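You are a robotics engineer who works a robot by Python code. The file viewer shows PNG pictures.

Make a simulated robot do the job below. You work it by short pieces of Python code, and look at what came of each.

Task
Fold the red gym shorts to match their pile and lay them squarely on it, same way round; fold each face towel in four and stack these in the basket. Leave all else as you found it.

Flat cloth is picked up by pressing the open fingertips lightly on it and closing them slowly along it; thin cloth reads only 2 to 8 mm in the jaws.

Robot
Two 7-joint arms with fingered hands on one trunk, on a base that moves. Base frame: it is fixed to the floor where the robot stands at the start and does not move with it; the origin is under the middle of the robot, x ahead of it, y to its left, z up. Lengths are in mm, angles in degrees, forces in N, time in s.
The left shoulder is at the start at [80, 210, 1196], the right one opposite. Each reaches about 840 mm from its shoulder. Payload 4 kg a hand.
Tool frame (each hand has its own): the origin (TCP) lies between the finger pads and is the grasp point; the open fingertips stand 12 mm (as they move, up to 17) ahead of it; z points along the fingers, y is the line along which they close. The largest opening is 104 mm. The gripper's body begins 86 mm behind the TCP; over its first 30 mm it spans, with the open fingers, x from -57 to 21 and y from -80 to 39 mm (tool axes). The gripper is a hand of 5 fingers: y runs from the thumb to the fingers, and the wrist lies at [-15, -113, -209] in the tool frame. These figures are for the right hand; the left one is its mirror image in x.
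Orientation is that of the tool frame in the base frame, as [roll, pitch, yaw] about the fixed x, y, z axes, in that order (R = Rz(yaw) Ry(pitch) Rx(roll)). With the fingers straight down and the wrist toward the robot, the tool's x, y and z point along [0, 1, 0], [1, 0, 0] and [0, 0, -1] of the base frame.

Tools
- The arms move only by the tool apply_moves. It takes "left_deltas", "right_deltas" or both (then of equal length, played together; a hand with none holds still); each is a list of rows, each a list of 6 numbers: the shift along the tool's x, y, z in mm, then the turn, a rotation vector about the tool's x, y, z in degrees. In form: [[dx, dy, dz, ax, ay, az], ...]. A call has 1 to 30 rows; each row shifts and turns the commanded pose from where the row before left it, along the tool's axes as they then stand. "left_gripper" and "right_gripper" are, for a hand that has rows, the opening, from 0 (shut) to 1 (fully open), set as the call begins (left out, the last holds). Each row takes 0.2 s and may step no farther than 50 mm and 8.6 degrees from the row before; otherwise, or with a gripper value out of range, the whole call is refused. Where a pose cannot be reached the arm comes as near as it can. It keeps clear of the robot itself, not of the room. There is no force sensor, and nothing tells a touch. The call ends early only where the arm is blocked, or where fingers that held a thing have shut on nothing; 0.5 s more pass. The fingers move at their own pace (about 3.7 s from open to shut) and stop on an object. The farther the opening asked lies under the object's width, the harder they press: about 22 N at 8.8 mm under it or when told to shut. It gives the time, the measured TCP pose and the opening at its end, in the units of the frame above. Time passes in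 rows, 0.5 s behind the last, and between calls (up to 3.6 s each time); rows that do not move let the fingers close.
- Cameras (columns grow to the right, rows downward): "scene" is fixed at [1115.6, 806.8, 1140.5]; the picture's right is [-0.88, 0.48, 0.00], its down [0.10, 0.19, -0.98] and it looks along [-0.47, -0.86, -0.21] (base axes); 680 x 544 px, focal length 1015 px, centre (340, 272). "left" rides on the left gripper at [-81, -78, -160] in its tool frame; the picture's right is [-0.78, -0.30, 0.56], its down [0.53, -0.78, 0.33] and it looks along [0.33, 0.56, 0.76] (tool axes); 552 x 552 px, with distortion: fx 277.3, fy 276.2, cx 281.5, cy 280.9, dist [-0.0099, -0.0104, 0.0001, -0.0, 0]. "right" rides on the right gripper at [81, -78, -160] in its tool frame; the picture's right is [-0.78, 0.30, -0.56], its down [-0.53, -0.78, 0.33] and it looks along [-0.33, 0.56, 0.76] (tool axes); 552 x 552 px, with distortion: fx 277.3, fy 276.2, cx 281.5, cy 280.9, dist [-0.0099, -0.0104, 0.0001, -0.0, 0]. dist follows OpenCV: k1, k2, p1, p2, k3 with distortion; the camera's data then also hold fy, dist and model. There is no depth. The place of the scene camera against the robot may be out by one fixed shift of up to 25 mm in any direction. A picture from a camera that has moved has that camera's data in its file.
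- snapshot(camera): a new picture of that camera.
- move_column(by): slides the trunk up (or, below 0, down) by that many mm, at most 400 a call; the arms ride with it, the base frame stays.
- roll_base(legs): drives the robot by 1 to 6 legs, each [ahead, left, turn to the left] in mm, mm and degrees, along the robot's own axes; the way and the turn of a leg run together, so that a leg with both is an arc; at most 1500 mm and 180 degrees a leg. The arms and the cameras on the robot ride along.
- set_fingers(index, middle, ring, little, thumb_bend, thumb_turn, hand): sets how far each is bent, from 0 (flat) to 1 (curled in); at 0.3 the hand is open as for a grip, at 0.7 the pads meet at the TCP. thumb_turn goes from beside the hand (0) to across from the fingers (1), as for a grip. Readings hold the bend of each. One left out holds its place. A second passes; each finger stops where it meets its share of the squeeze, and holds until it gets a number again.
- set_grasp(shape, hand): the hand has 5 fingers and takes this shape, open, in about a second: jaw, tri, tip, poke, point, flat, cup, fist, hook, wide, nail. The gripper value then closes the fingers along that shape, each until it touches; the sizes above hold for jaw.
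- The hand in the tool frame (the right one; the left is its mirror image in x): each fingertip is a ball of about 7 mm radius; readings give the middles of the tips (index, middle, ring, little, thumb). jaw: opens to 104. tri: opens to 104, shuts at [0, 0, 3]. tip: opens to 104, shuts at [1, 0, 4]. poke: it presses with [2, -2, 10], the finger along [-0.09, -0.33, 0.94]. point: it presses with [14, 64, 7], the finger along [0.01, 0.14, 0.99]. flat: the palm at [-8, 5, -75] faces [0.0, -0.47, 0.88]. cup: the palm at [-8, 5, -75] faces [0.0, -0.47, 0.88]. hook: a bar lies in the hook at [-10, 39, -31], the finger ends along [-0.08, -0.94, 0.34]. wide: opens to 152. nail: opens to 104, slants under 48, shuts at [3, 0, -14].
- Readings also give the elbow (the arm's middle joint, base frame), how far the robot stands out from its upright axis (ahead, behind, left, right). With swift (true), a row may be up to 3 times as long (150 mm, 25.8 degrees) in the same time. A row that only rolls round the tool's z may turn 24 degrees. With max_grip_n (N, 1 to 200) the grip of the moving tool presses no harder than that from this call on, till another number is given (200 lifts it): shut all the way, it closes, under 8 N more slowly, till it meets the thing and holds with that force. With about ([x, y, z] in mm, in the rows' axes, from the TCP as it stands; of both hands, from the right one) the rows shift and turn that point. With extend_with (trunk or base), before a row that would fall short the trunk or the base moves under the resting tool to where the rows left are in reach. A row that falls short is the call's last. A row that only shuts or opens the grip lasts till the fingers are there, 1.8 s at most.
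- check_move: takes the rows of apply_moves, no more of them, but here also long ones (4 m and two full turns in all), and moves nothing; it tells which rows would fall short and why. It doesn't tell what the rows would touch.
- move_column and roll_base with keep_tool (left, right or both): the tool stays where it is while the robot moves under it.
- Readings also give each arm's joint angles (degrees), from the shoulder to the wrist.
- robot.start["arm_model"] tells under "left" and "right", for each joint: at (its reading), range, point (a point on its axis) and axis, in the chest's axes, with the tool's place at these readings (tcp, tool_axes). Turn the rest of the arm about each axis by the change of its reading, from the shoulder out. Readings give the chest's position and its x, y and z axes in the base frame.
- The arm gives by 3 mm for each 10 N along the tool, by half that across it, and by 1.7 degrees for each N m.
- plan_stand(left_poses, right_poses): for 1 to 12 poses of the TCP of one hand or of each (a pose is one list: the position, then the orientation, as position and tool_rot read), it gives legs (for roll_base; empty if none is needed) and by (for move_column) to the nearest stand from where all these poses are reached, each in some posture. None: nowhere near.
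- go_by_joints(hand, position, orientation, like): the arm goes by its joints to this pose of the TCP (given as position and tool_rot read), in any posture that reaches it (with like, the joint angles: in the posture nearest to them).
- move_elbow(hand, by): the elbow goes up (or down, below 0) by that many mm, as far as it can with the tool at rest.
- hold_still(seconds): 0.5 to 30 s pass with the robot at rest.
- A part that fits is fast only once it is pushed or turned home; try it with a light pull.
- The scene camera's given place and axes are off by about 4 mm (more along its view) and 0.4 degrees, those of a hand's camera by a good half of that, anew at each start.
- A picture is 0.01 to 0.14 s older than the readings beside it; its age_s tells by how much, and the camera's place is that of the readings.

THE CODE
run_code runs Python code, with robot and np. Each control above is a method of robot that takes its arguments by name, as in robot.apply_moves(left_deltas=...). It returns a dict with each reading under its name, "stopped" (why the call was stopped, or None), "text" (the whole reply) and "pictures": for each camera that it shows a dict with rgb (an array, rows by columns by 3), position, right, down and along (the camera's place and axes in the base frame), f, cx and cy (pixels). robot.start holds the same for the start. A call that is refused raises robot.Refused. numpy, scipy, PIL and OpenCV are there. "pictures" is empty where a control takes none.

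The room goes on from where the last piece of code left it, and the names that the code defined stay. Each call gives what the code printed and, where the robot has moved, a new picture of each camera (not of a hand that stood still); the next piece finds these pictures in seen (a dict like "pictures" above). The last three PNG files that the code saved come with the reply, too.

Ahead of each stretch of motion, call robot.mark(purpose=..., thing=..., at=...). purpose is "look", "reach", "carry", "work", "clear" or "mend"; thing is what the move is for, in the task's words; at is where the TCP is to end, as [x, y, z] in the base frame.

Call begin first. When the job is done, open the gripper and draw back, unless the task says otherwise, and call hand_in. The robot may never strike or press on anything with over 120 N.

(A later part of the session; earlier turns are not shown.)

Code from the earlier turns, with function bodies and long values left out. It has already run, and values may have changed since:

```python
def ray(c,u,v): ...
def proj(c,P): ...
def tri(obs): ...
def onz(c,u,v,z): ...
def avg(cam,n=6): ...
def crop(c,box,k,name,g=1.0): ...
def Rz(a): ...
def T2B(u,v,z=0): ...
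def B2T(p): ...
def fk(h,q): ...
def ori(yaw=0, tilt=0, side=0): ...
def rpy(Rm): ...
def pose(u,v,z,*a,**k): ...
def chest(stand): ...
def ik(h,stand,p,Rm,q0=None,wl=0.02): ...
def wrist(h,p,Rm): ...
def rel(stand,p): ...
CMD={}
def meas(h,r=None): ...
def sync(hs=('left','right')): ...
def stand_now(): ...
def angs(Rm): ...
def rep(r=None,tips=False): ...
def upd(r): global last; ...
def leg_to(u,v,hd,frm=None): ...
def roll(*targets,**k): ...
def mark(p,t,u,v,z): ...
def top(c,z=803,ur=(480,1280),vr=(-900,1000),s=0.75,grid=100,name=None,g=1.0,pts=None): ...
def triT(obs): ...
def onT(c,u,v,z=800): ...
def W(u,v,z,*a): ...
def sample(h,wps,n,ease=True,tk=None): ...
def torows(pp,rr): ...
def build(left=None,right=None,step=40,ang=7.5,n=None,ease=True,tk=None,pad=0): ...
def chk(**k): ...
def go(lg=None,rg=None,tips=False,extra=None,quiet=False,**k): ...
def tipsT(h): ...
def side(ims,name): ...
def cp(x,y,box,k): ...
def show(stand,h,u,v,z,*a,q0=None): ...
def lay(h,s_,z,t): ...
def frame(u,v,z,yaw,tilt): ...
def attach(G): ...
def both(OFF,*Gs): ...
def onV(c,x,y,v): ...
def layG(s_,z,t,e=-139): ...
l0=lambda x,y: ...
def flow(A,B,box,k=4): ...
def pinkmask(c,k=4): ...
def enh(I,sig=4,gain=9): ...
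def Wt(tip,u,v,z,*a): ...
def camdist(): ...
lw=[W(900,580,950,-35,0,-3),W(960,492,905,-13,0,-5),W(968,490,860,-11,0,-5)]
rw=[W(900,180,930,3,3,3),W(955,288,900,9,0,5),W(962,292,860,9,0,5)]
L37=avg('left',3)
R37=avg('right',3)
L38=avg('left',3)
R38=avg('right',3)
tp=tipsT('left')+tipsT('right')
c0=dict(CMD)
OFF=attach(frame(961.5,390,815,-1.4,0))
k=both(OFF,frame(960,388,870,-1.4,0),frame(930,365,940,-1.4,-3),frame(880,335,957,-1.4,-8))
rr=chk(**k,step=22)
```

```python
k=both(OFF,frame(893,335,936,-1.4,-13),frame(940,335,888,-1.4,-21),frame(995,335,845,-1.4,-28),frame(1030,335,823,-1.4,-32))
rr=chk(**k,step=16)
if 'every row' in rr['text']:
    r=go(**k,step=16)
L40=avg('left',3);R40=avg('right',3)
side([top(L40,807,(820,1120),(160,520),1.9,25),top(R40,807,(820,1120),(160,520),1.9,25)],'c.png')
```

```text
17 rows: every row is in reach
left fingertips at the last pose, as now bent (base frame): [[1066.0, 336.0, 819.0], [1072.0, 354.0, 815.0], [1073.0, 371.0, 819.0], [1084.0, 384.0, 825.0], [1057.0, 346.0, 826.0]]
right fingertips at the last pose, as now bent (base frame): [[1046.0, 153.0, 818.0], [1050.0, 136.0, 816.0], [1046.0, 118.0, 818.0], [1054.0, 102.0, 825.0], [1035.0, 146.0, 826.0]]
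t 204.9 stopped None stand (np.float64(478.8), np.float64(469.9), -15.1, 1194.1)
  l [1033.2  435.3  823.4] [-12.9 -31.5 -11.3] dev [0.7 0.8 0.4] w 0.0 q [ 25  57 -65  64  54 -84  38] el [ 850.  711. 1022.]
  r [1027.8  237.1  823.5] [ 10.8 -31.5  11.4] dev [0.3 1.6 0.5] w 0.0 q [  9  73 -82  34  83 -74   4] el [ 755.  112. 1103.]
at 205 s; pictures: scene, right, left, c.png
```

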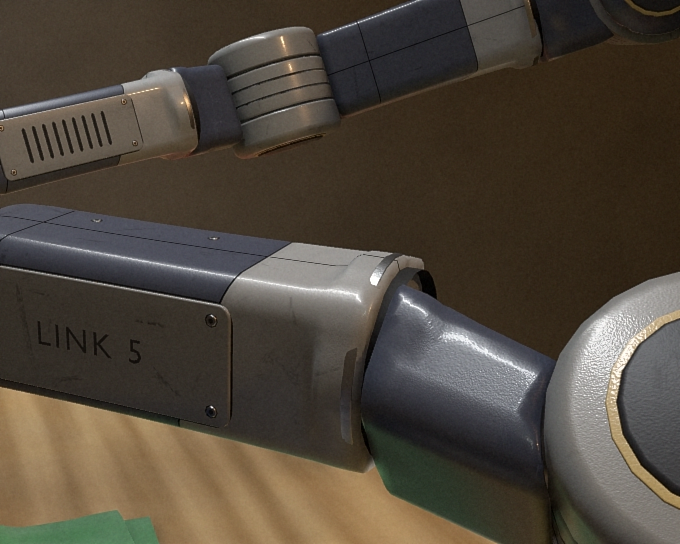

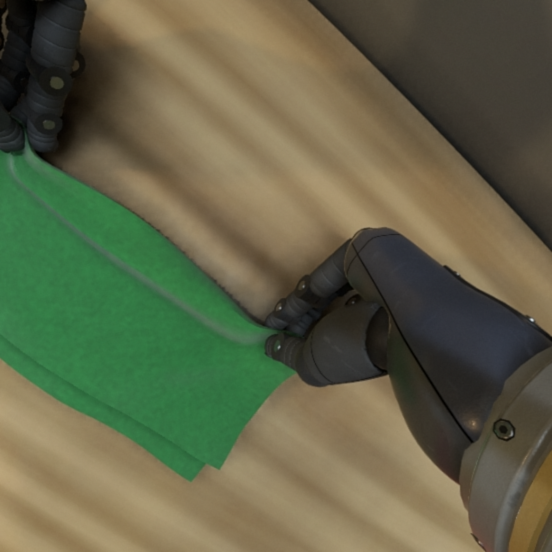

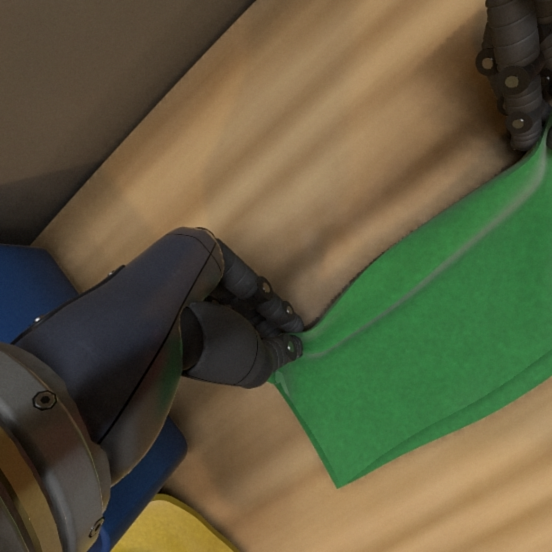

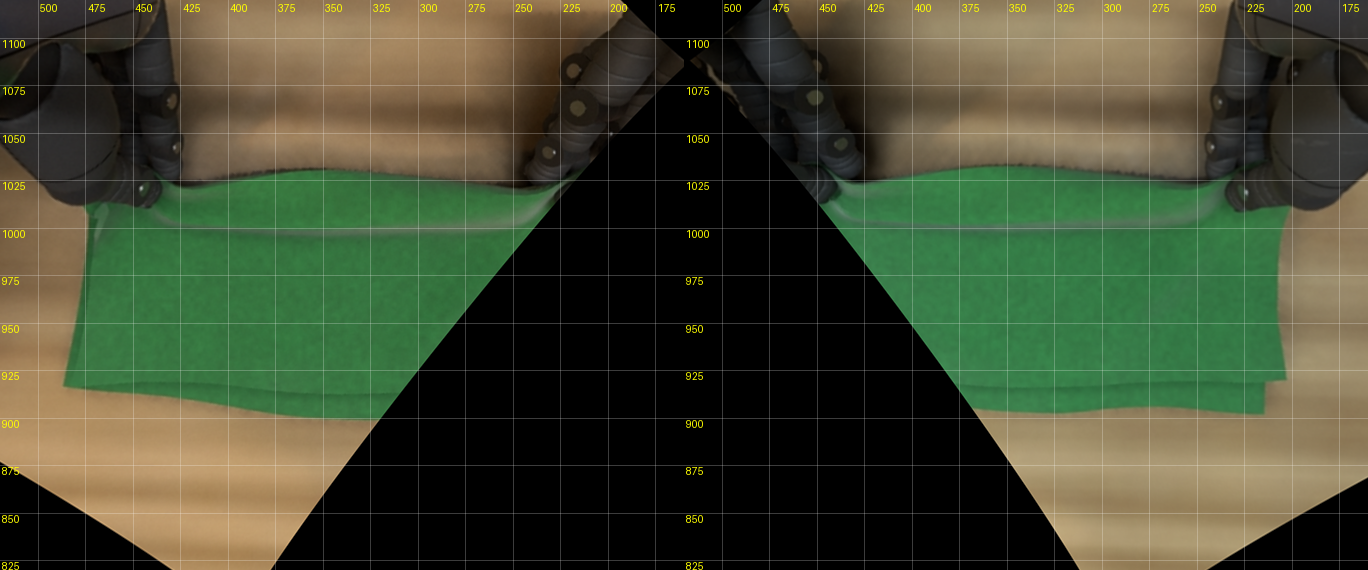

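```python
mark('clear','green face towel',975,360,900)
r=go(**both(OFF,frame(1031,335,826,-1.4,-32)),n=4,lg=0.22,rg=0.22,quiet=True)
k=both(OFF,frame(1048,335,850,-1.4,-27),frame(1035,335,895,-1.4,-15))
r=go(**k,step=25,quiet=True)
mark('reach','green face towel',975,350,817)
lw=[W(1000,410,920,-50,-3,-3),W(972,352,880,-90,0)];rw=[W(930,120,935,10,0,3),W(850,50,935,5,3)]
rr=chk(left=lw,right=rw,step=35)
if 'every row' in rr['text']:
    r=go(left=lw,right=rw,step=35,lg=0.56,tk=[0,.5,1])
L41=avg('left',3);R41=avg('right',3);tp=tipsT('left')
side([top(L41,808,(850,1100),(170,520),1.9,25,pts=tp),top(R41,808,(850,1100),(170,520),1.9,25,pts=tp)],'c.png')
```

```text
15 rows: every row is in reach
left fingertips at the last pose, as now bent (base frame): [[992.0, 249.0, 876.0], [1009.0, 248.0, 876.0], [1025.0, 245.0, 880.0], [1041.0, 242.0, 892.0], [1001.0, 287.0, 877.0]]
right fingertips at the last pose, as now bent (base frame): [[869.0, -18.0, 932.0], [870.0, -35.0, 932.0], [870.0, -52.0, 936.0], [871.0, -66.0, 948.0], [832.0, -24.0, 931.0]]
t 212.6 stopped None stand (np.float64(478.8), np.float64(469.9), -15.1, 1193.9)
  l [972.4 353.4 879.9] [-90.   -0.    0.1] dev [ 0.4  1.4 -0.1] w 56.7 q [ 29  57 -72  82  74 -68 -33] el [ 849.  729. 1026.]
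  r [849.3  50.2 935.6] [5.1 3.1 0. ] dev [-0.7  0.2  0.6] w 23.6 q [ 85  72 -89 109  71 -56   3] el [ 431.  -32. 1100.]
at 213 s; pictures: scene, right, left, c.png
```

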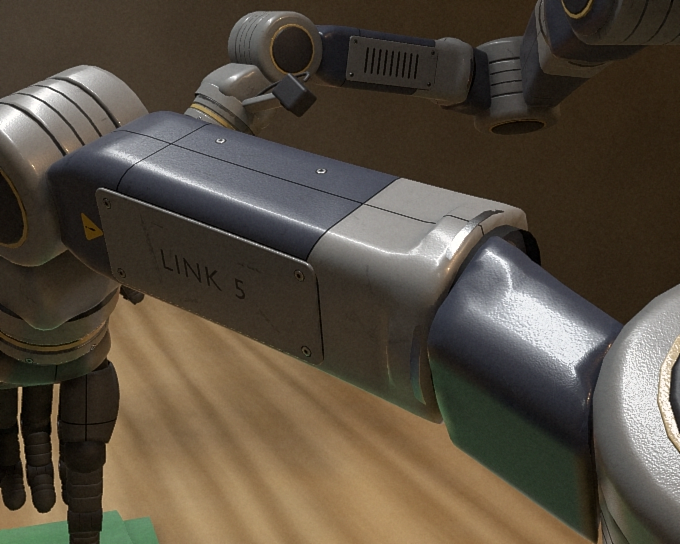

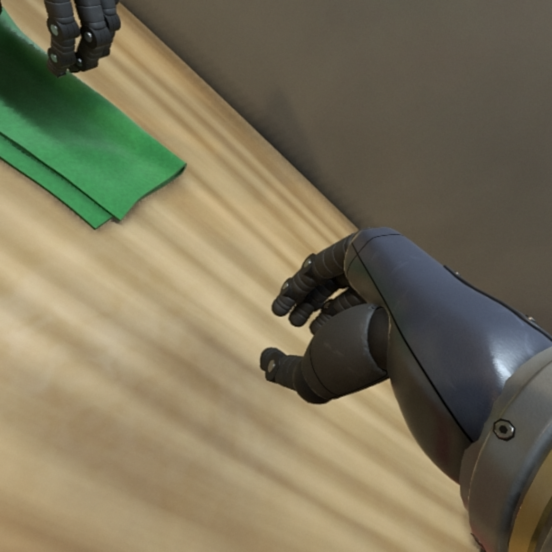

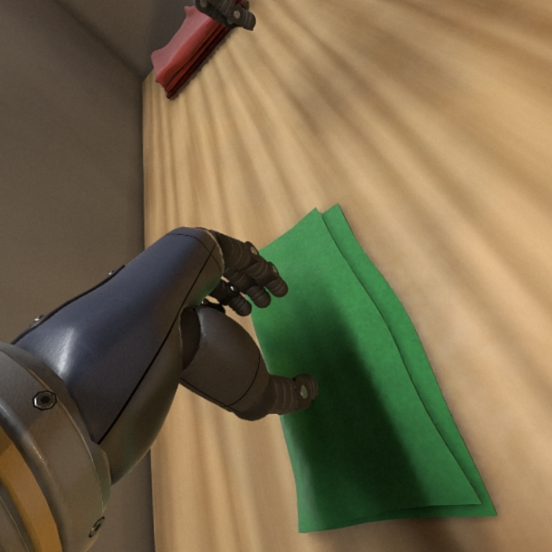

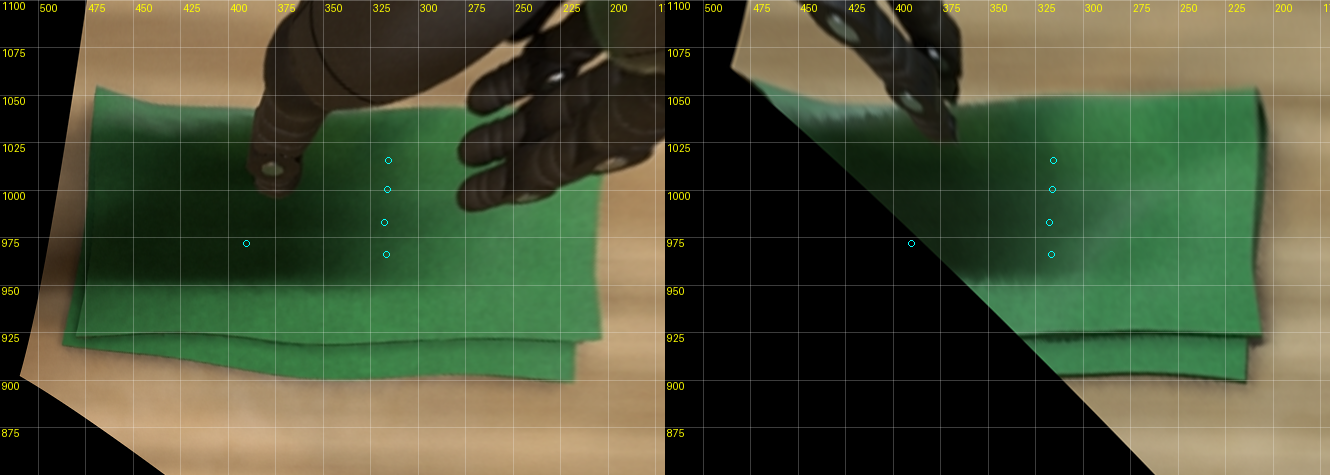

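```python
r=go(left=[W(975,352,815.5,-90,0)],step=14)
r=go(left=[W(975,352,814.5,-90,0)],n=2,pad=6,lg=0,tips=True)
L42=avg('left',3);R42=avg('right',3);tp=tipsT('left')
side([top(L42,808,(850,1100),(170,520),1.9,25,pts=tp,g=0.7),top(R42,808,(850,1100),(170,520),1.9,25,pts=tp,g=0.7)],'c.png')
```

```text
t 214.1 stopped None stand (np.float64(478.8), np.float64(469.9), -15.1, 1193.2)
  l [975.2 352.8 817.4] [-90.    0.1   0.2] dev [0.2 0.8 1.9] w 56.7 q [ 29  52 -75  75  72 -62 -40] el [ 833.  724. 1003.]
  r [849.   50.5 935.9] [5.1 3.1 0. ] dev [-1.   0.5  0.9] w 23.6 q [ 85  72 -89 109  71 -56   3] el [ 431.  -32. 1099.]
t 218.3 stopped None stand (np.float64(478.8), np.float64(469.9), -15.1, 1193.1)
  l [975.6 352.3 817.8] [-90.1   0.1   0.3] dev [0.6 0.3 3.3] w 0.0 q [ 29  52 -75  75  72 -62 -40] el [ 833.  723. 1003.]
    tips [[-7.7, 3.6, 5.0], [11.5, 6.7, 4.2], [27.7, 2.0, 0.8], [42.9, 2.6, -11.5], [1.2, -13.8, 3.9]] [0.68, 0.7, 0.71, 0.72, 0.68, 1.0]
  r [848.9  50.3 935.7] [5.1 3.1 0. ] dev [-1.1  0.3  0.7] w 23.6 q [ 85  72 -89 109  71 -56   3] el [ 432.  -31. 1099.]
    tips [[5.9, 18.1, 3.8], [-10.6, 19.3, 4.4], [-28.2, 18.6, -0.3], [-41.2, 21.1, -12.0], [-0.4, -19.2, 3.2]] [0.61, 0.61, 0.61, 0.61, 0.6, 1.0]
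at 218 s; pictures: scene, left, c.png
```

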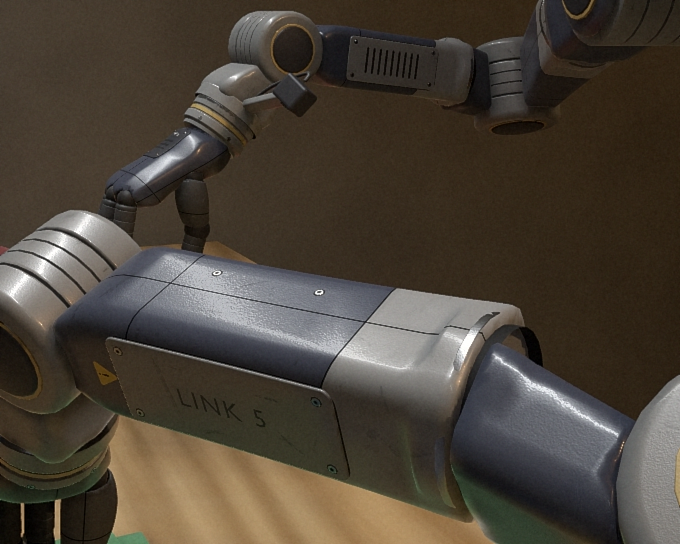

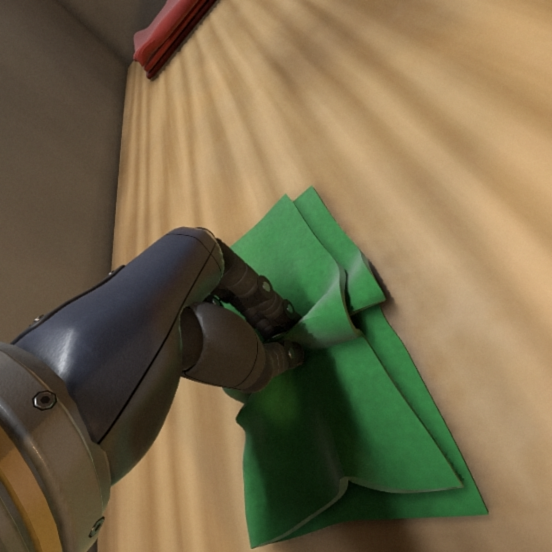

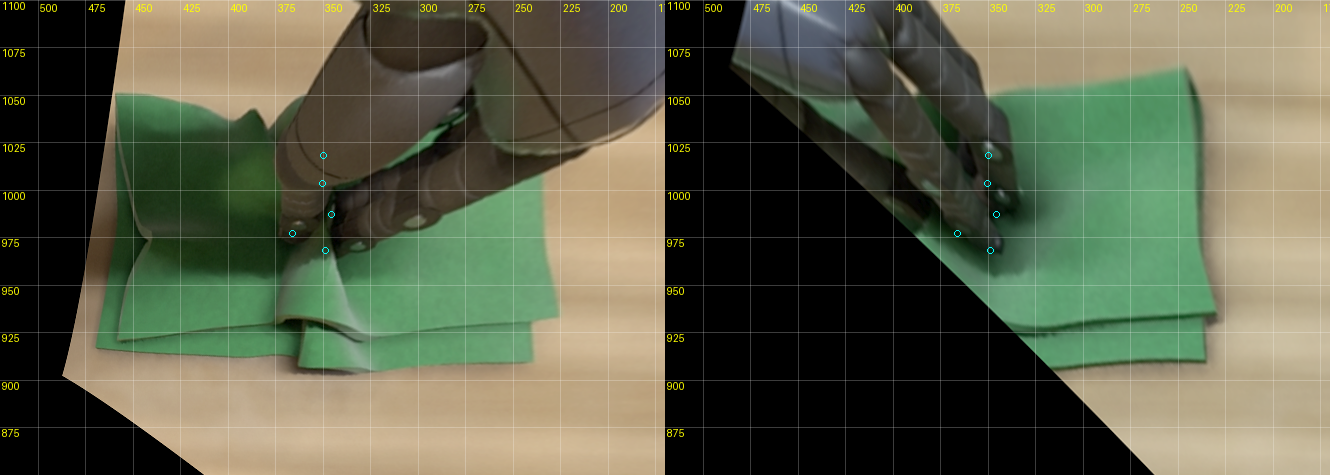

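```python
mark('carry','green face towel',1115,660,840)
lw=[W(975,352,880,-90,0),W(980,365,975,-90,-3),W(1020,450,1045,-90,-8),W(1080,590,1050,-90,-13),W(1118,700,1045,-90,-18)]
rr=chk(left=lw,step=28)
if 'every row' in rr['text']:
    r=go(left=lw,step=28,tips=True)
print(camdist())
L43=avg('left',3)
top(L43,890,(950,1280),(520,860),2.5,25,'a.png')
```

```text
30 rows: every row is in reach
left fingertips at the last pose, as now bent (base frame): [[1168.0, 599.0, 1040.0], [1187.0, 595.0, 1040.0], [1203.0, 596.0, 1044.0], [1217.0, 591.0, 1057.0], [1177.0, 615.0, 1046.0]]
t 224.9 stopped None stand (np.float64(478.8), np.float64(469.9), -15.1, 1193.7)
  l [1118.1  701.6 1045.9] [-90.1 -18.    0. ] dev [0.1 1.6 0.9] w 0.0 q [  46   88  -60   47   86 -105  -73] el [ 860.  819. 1172.]
    tips [[-7.1, 3.1, 4.0], [9.1, 4.7, 3.6], [28.2, 1.2, 1.6], [42.9, 2.6, -11.5], [1.2, -13.8, 3.9]] [0.69, 0.7, 0.71, 0.72, 0.68, 1.0]
  r [849.4  51.  935.8] [ 5.1  3.1 -0.1] dev [-0.6  1.   0.8] w 23.6 q [ 85  72 -89 109  71 -56   3] el [ 431.  -32. 1099.]
    tips [[5.9, 18.1, 3.8], [-10.6, 19.3, 4.4], [-28.2, 18.6, -0.3], [-41.2, 21.1, -12.0], [-0.4, -19.2, 3.2]] [0.61, 0.61, 0.61, 0.61, 0.6, 1.0]
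152
at 226 s; pictures: scene, left, a.png
```

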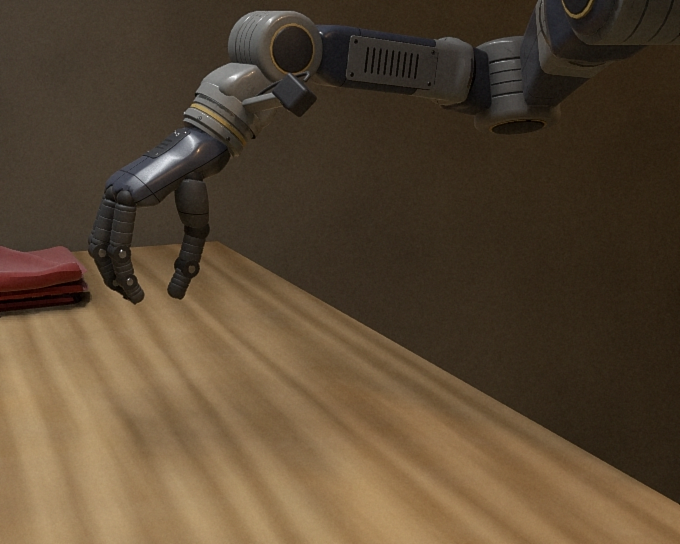

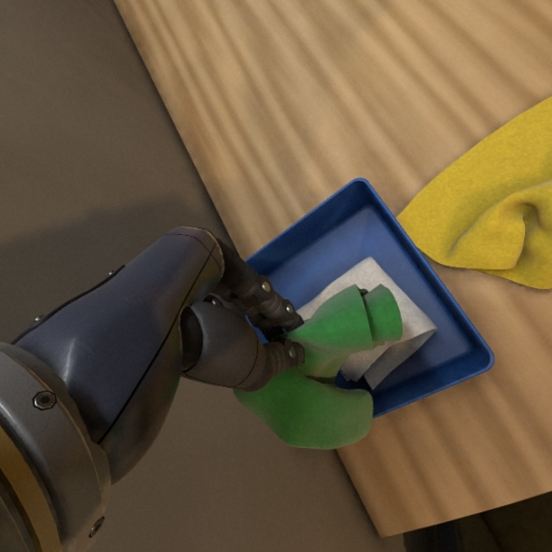

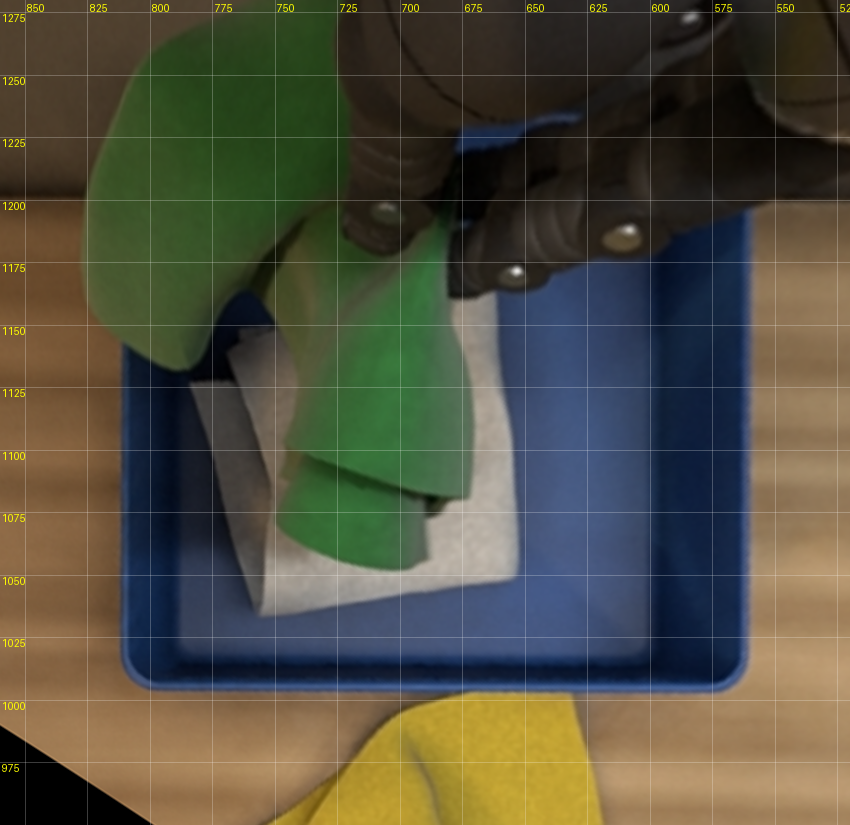

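```python
lw=[W(1116,722,990,-90,-21),W(1116,768,958,-90,-27),W(1116,766,942,-90,-30),W(1116,715,893,-90,-32),W(1116,675,863,-90,-33),W(1116,653,850,-90,-33)]
rr=chk(left=lw,step=16)
if 'every row' in rr['text']:
    r=go(left=lw,step=16)
L44=avg('left',3)
top(L44,828,(980,1260),(540,840),2.8,25,'a.png',g=0.7)
```

```text
26 rows: every row is in reach
left fingertips at the last pose, as now bent (base frame): [[1162.0, 554.0, 845.0], [1179.0, 551.0, 844.0], [1197.0, 551.0, 849.0], [1211.0, 542.0, 859.0], [1171.0, 568.0, 855.0]]
t 231.5 stopped None stand (np.float64(478.8), np.float64(469.9), -15.1, 1193.3)
  l [1116.7  654.4  850.6] [-89.9 -32.9   0.2] dev [0.7 1.4 0.6] w 0.0 q [ 38  71 -76  50  70 -86 -66] el [ 863.  779. 1091.]
  r [849.4  50.8 935.8] [ 5.1  3.1 -0.1] dev [-0.6  0.8  0.8] w 23.6 q [ 85  72 -89 109  71 -56   3] el [ 431.  -32. 1099.]
at 232 s; pictures: scene, left, a.png
```

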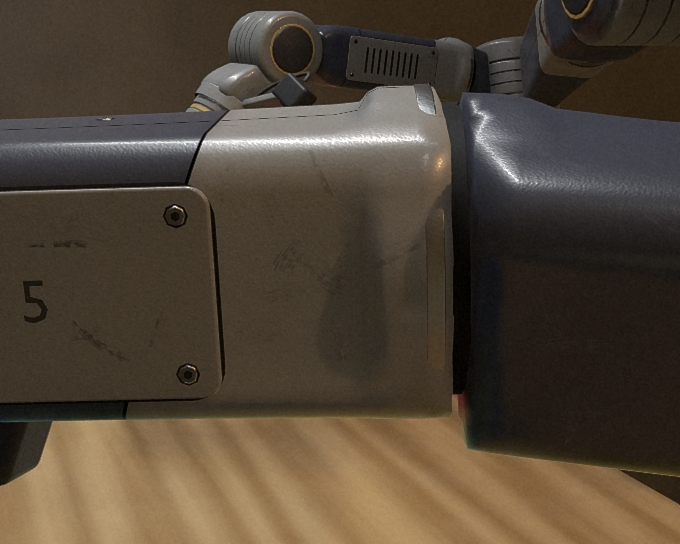

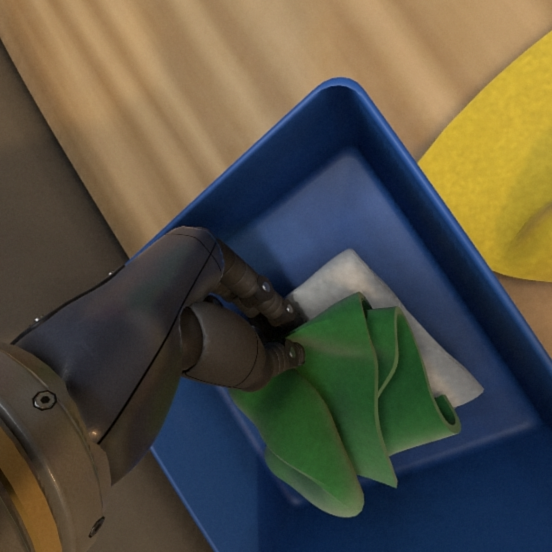

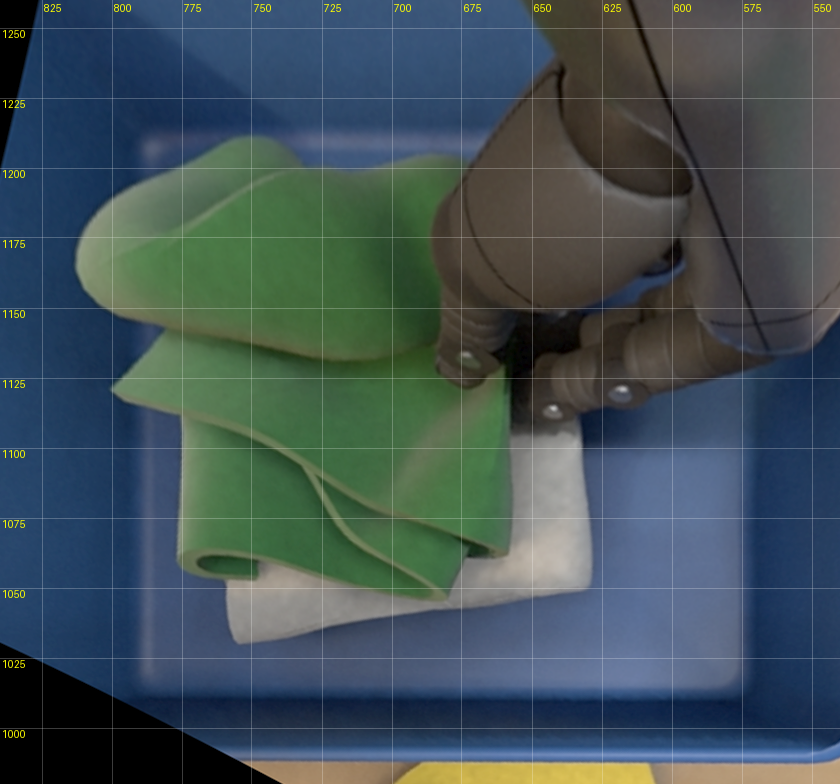

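```python
mark('mend','green face towel',1075,390,828)
lw=[W(1116,668,900,-90,-28),W(1114,690,985,-90,-18),W(1095,660,1045,-82,-12),W(990,520,1030,-45,-8),W(905,437,975,-17,-10)]
rr=chk(left=lw,step=28)
if 'every row' in rr['text']:
    r=go(left=lw,step=28)
L45=avg('left',2);R45=avg('right',2)
```

```text
29 rows: every row is in reach
left fingertips at the last pose, as now bent (base frame): [[940.0, 350.0, 971.0], [948.0, 365.0, 970.0], [951.0, 382.0, 974.0], [960.0, 395.0, 987.0], [926.0, 364.0, 974.0]]
t 237.8 stopped None stand (np.float64(478.8), np.float64(469.9), -15.1, 1193.7)
  l [905.6 437.9 975.2] [-17.1  -9.8  -0.2] dev [0.6 0.9 0.2] w 0.0 q [  33   71  -76  116   52 -102   70] el [ 876.  754. 1094.]
  r [849.3  50.2 935.5] [5.1 3.1 0. ] dev [-0.7  0.2  0.5] w 23.6 q [ 85  72 -89 109  71 -56   3] el [ 431.  -32. 1099.]
at 240 s; pictures: scene, left
```

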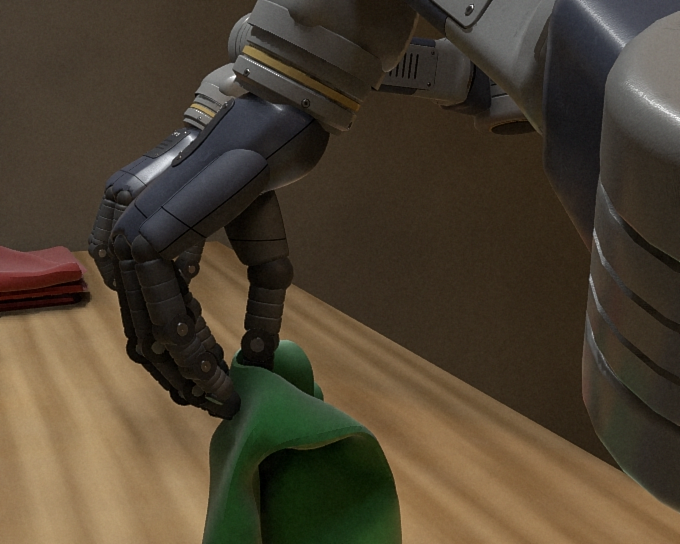

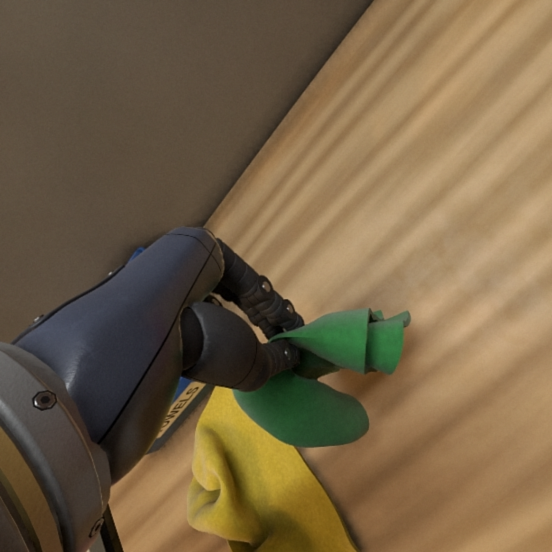

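```python
lw=[W(912,435,945,-16,-13),W(955,423,895,-15,-20),W(1015,407,858,-15,-26),W(1085,388,827,-15,-30)]
rr=chk(left=lw,step=18)
if 'every row' in rr['text']:
    r=go(left=lw,step=18)
L46=avg('left',3);R46=avg('right',3)
side([top(L46,810,(900,1160),(270,530),2.5,25,g=0.7),top(R46,810,(900,1160),(270,530),2.5,25,g=0.7)],'c.png')
```

```text
19 rows: every row is in reach
left fingertips at the last pose, as now bent (base frame): [[1114.0, 286.0, 822.0], [1121.0, 301.0, 820.0], [1125.0, 319.0, 826.0], [1137.0, 330.0, 837.0], [1105.0, 302.0, 830.0]]
t 243.9 stopped None stand (np.float64(478.8), np.float64(469.9), -15.1, 1193.7)
  l [1086.   388.8  827.3] [-14.9 -29.8   0.1] dev [1.  0.8 0.3] w 0.0 q [  6  70 -73  37  61 -78  30] el [ 892.  626. 1088.]
  r [849.5  50.1 935.6] [5.1 3.1 0. ] dev [-0.5  0.1  0.6] w 23.6 q [ 85  72 -89 109  71 -56   3] el [ 431.  -32. 1099.]
at 244 s; pictures: scene, left, c.png
```

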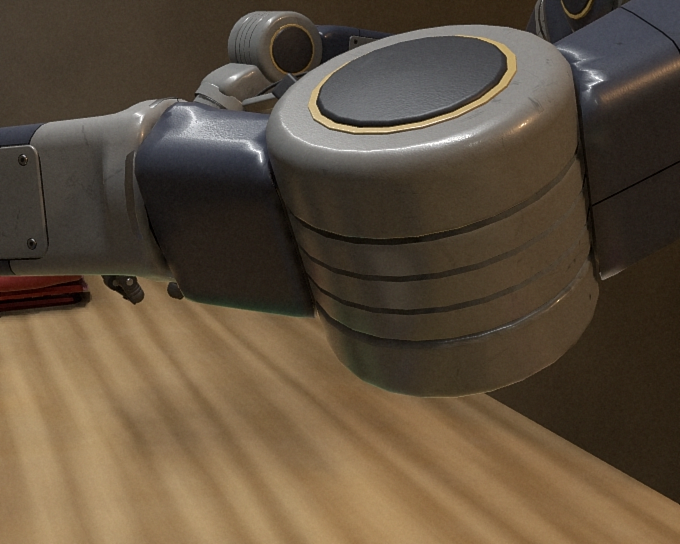

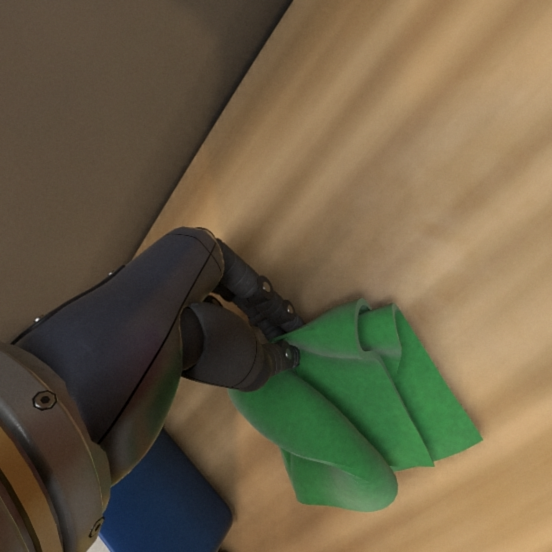

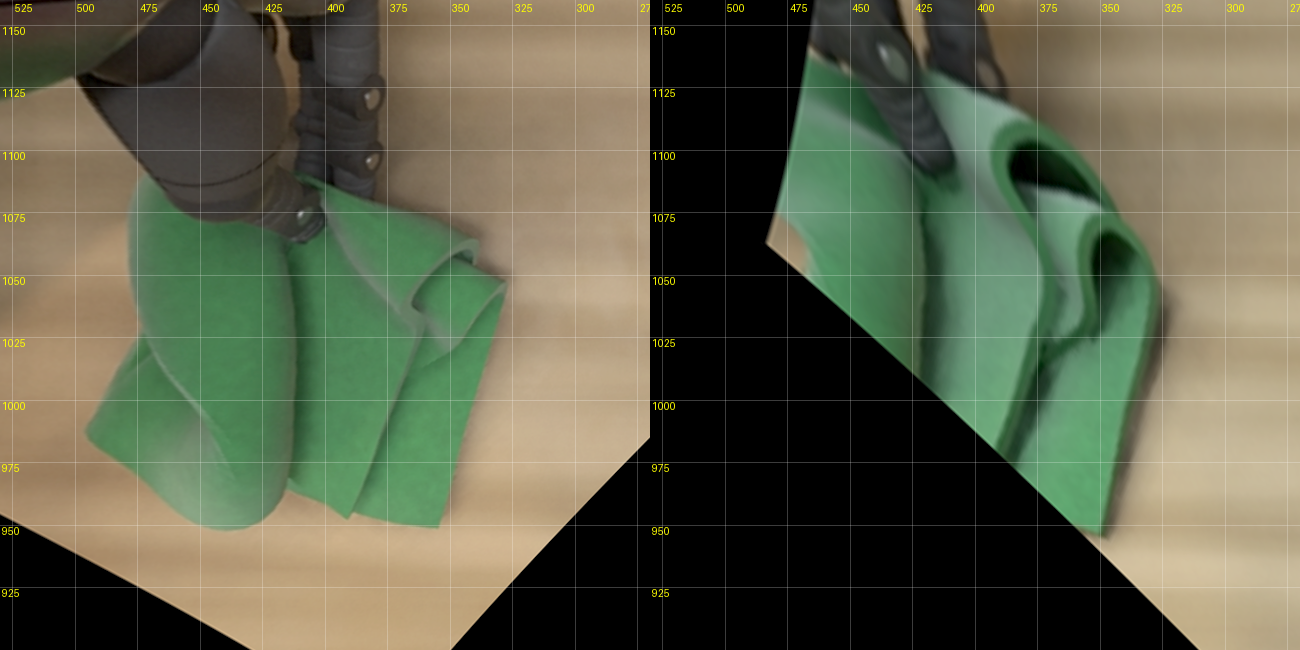

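```python
r=go(left=[W(1086,388,830,-15,-30)],n=4,lg=0.22,quiet=True)
r=go(left=[W(1102,384,856,-15,-25),W(1085,400,900,-20,-12),W(1030,480,925,-45,0)],step=25)
L47=avg('left',4);R47=avg('right',3)
side([top(L47,812,(900,1160),(270,530),2.5,25,g=0.7),top(R47,812,(900,1160),(270,530),2.5,25,g=0.7)],'c.png')
```

```text
t 248.2 stopped None stand (np.float64(478.8), np.float64(469.9), -15.1, 1195.0)
  l [1030.4  480.7  925.5] [-44.9  -0.1   0.2] dev [0.4 0.7 0.5] w 22.6 q [ 52  66 -81  99  58 -66  14] el [ 818.  828. 1068.]
  r [849.6  50.6 935.7] [5.1 3.1 0. ] dev [-0.4  0.6  0.7] w 23.6 q [ 85  72 -89 109  71 -56   3] el [ 432.  -31. 1100.]
at 248 s; pictures: scene, left, c.png
```

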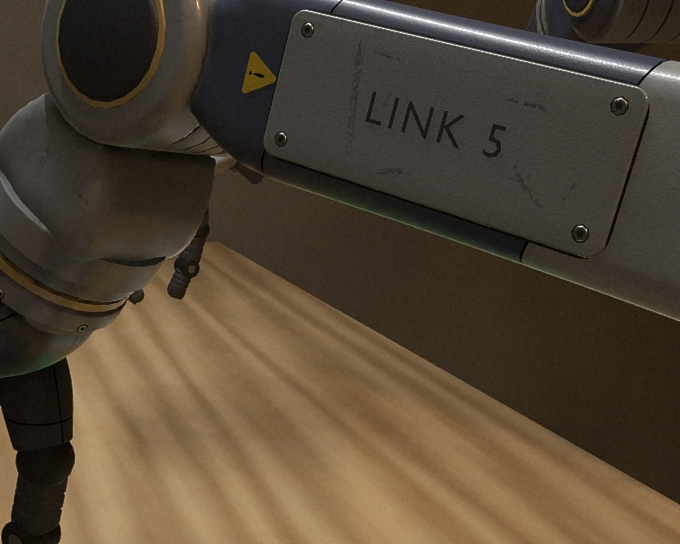

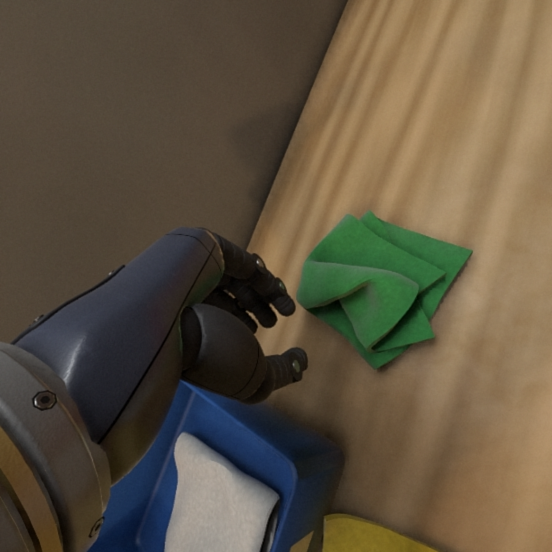

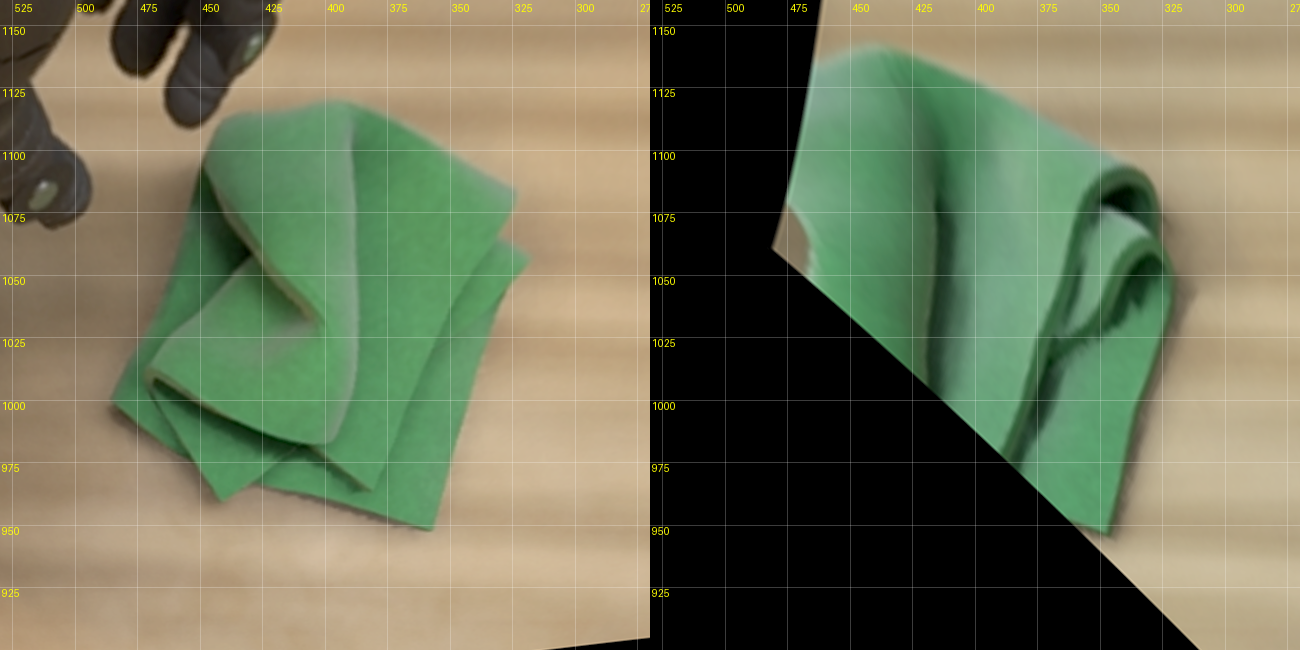

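```python
crop(L47,(285,195,485,385),6,'a.png',0.6)
S47=avg('scene',1)
for z in (815,825,835,845):
    print(z,'L near end',onT(L47,417,290,z),'L crest',onT(L47,365,267,z),'R crest',onT(R47,0,60,z))
crop(R47,(0,0,140,140),6,'b.png',0.6)
```

```text
815 L near end [982.6 403.6 815. ] L crest [1038.7  388.7  815. ] R crest [987.2 398.6 815. ]
825 L near end [980.2 406.4 825. ] L crest [1034.2  392.   825. ] R crest [978.9 388.6 825. ]
835 L near end [977.8 409.1 835. ] L crest [1029.7  395.3  835. ] R crest [970.5 378.5 835. ]
845 L near end [975.3 411.9 845. ] L crest [1025.2  398.7  845. ] R crest [962.  368.5 845. ]
at 248 s; pictures: a.png, b.png
```

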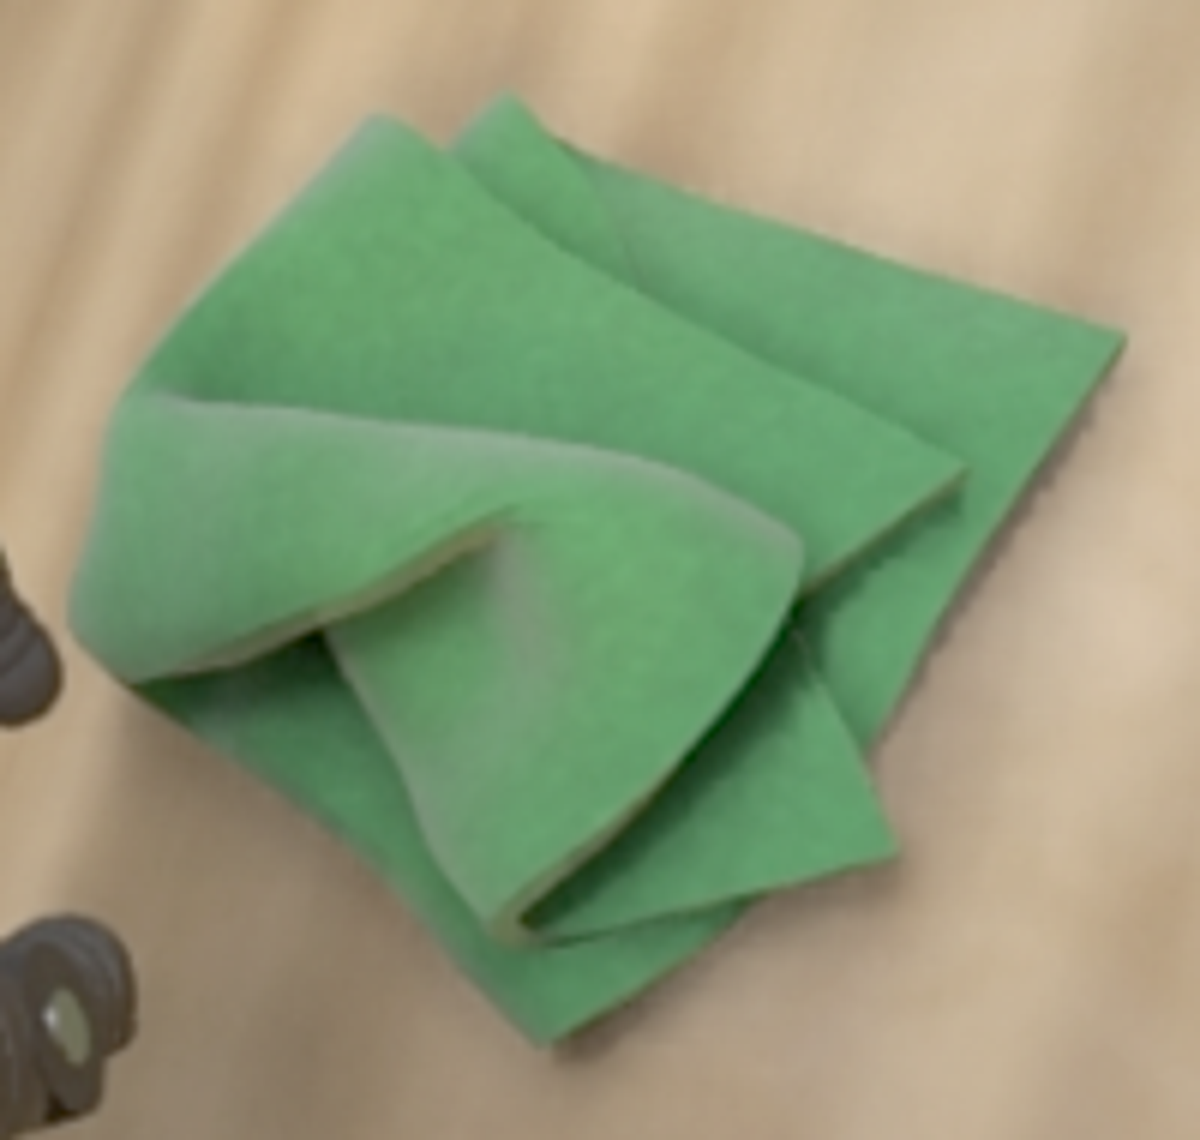

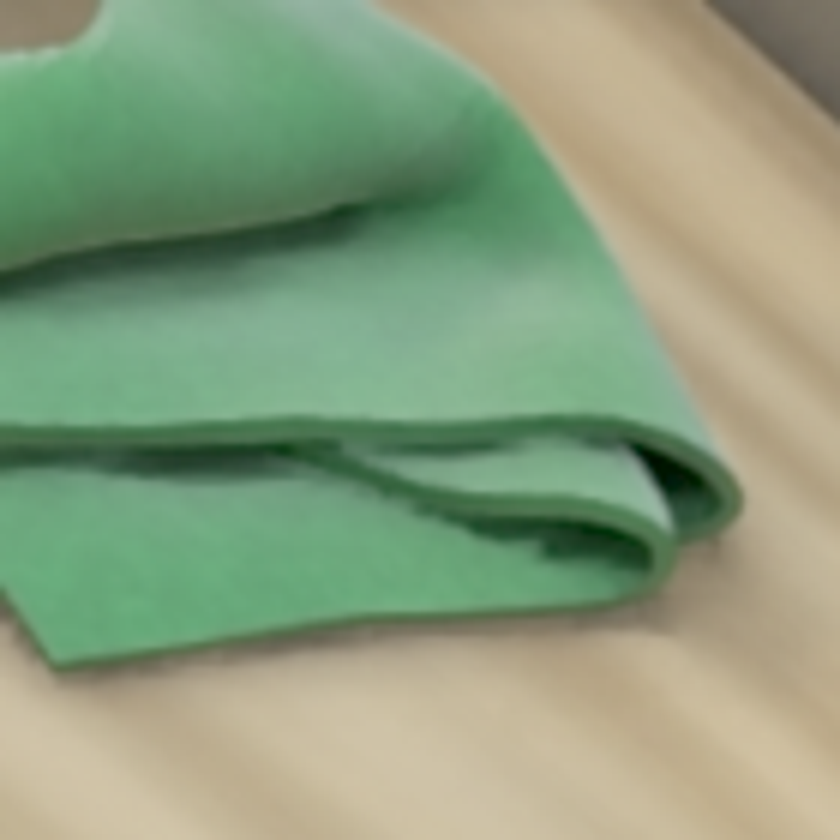

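```python
TB2=[0,-18,3]
mark('mend','green face towel',935,455,815)
lw=[W(975,470,885,-32,12),Wt(TB2,962,442,830,-25,28)]
rr=chk(left=lw,step=25)
if 'every row' in rr['text']:
    r=go(left=lw,step=25,tips=True)
L48=avg('left',4);tp=tipsT('left');print(tp)
side([top(L48,804,(920,1040),(370,510),5,10,pts=tp,g=0.7),top(L47,804,(920,1040),(370,510),5,10,pts=tp,g=0.7)],'c.png')
```

```text
7 rows: every row is in reach
left fingertips at the last pose, as now bent (base frame): [[1023.0, 335.0, 846.0], [1032.0, 350.0, 847.0], [1038.0, 365.0, 850.0], [1043.0, 381.0, 862.0], [997.0, 358.0, 829.0]]
t 250.1 stopped None stand (np.float64(478.8), np.float64(469.9), -15.1, 1194.4)
  l [975.5 436.1 841.5] [-24.9  28.   -0.2] dev [0.4 0.2 0.4] w 22.9 q [  84   26 -122  110  -23  -43   51] el [646. 788. 929.]
    tips [[-6.2, 18.2, 4.2], [10.7, 18.9, 4.5], [26.5, 18.0, -0.2], [43.6, 20.8, -11.8], [-0.3, -19.2, 3.1]] [0.61, 0.61, 0.61, 0.61, 0.61, 1.0]
  r [849.6  50.1 935.6] [5.1 3.1 0. ] dev [-0.4  0.1  0.6] w 23.6 q [ 85  72 -89 108  71 -56   3] el [ 432.  -31. 1100.]
    tips [[5.9, 18.1, 3.8], [-10.6, 19.3, 4.4], [-28.2, 18.6, -0.3], [-41.2, 21.1, -12.0], [-0.4, -19.2, 3.2]] [0.61, 0.61, 0.61, 0.61, 0.6, 1.0]
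[array([989.2, 422.9, 846.4]), array([997.1, 437.8, 846.4]), array([1001. ,  453.4,  850. ]), array([1005.6,  470.2,  861.5]), array([961.3, 442.3, 829.8])]
at 250 s; pictures: scene, left, c.png
```

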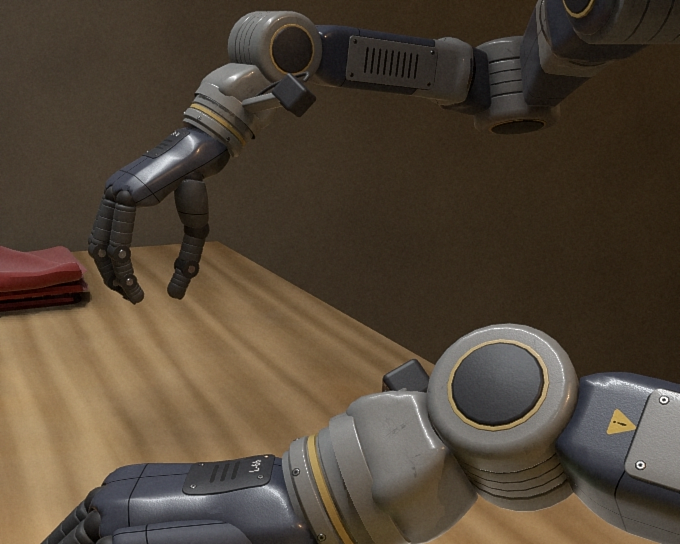

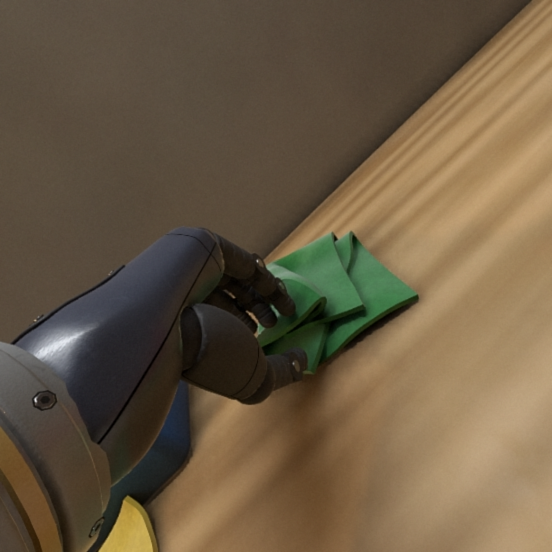

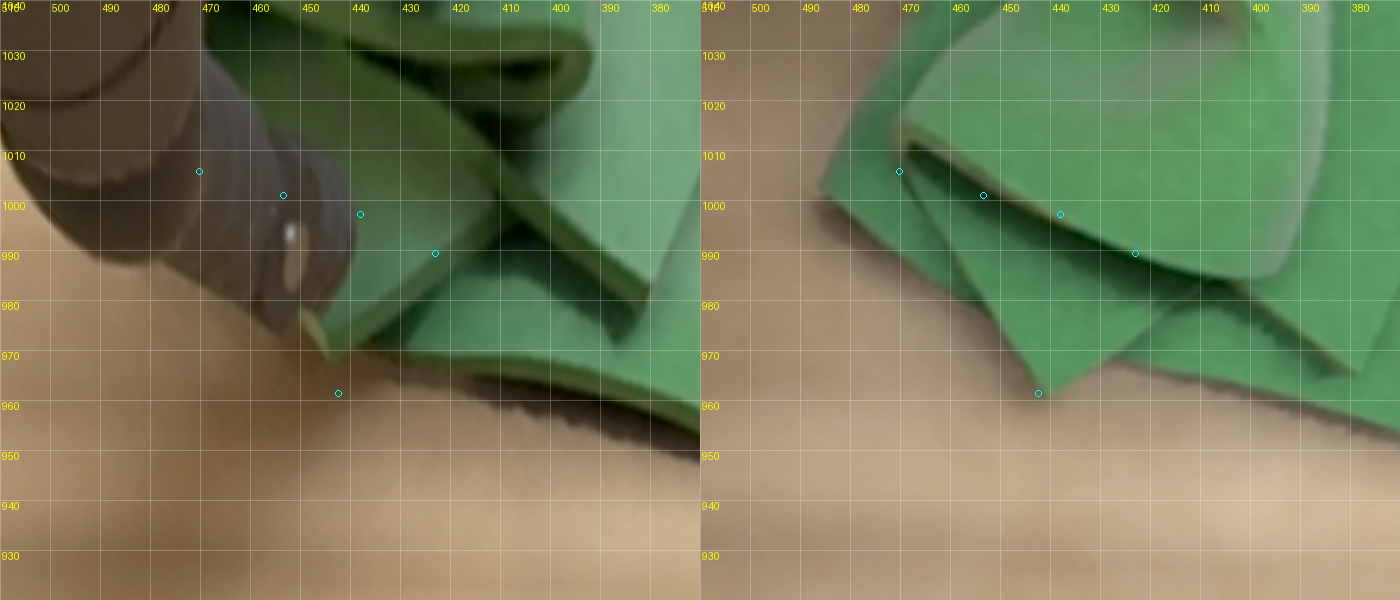

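```python
print(triT([(L47,*cp(899,853,(285,195),6)),(L48,313,372)]))
TB2=[0,-19,3]
r=go(left=[Wt(TB2,964,442,808.8,-25,30)],step=8)
r=go(left=[Wt(TB2,905,460,809,-25,30)],step=10)
```

```text
(array([959. , 442.1, 813.5]), [0.4, 0.4])
t 251.3 stopped None stand (np.float64(478.8), np.float64(469.9), -15.1, 1194.4)
  l [976.9 436.8 822.7] [-25.1  30.2   0.1] dev [-0.7  1.1  1.8] w 22.9 q [  89   25 -127  106  -31  -37   57] el [636. 789. 929.]
  r [849.   50.3 935.8] [5.1 3.1 0. ] dev [-1.   0.3  0.8] w 23.6 q [ 85  72 -89 108  71 -56   3] el [ 432.  -31. 1100.]
t 253.4 stopped None stand (np.float64(478.8), np.float64(469.9), -15.1, 1193.7)
  l [919.4 454.6 822.9] [-25.1  30.2   0.1] dev [0.8 0.9 1.8] w 24.5 q [  86   39 -142  114  -44  -50   81] el [667. 845. 971.]
  r [849.6  50.4 935.8] [5.1 3.1 0. ] dev [-0.4  0.4  0.8] w 23.6 q [ 85  72 -89 108  71 -56   3] el [ 432.  -31. 1099.]
at 253 s; pictures: scene, left
```

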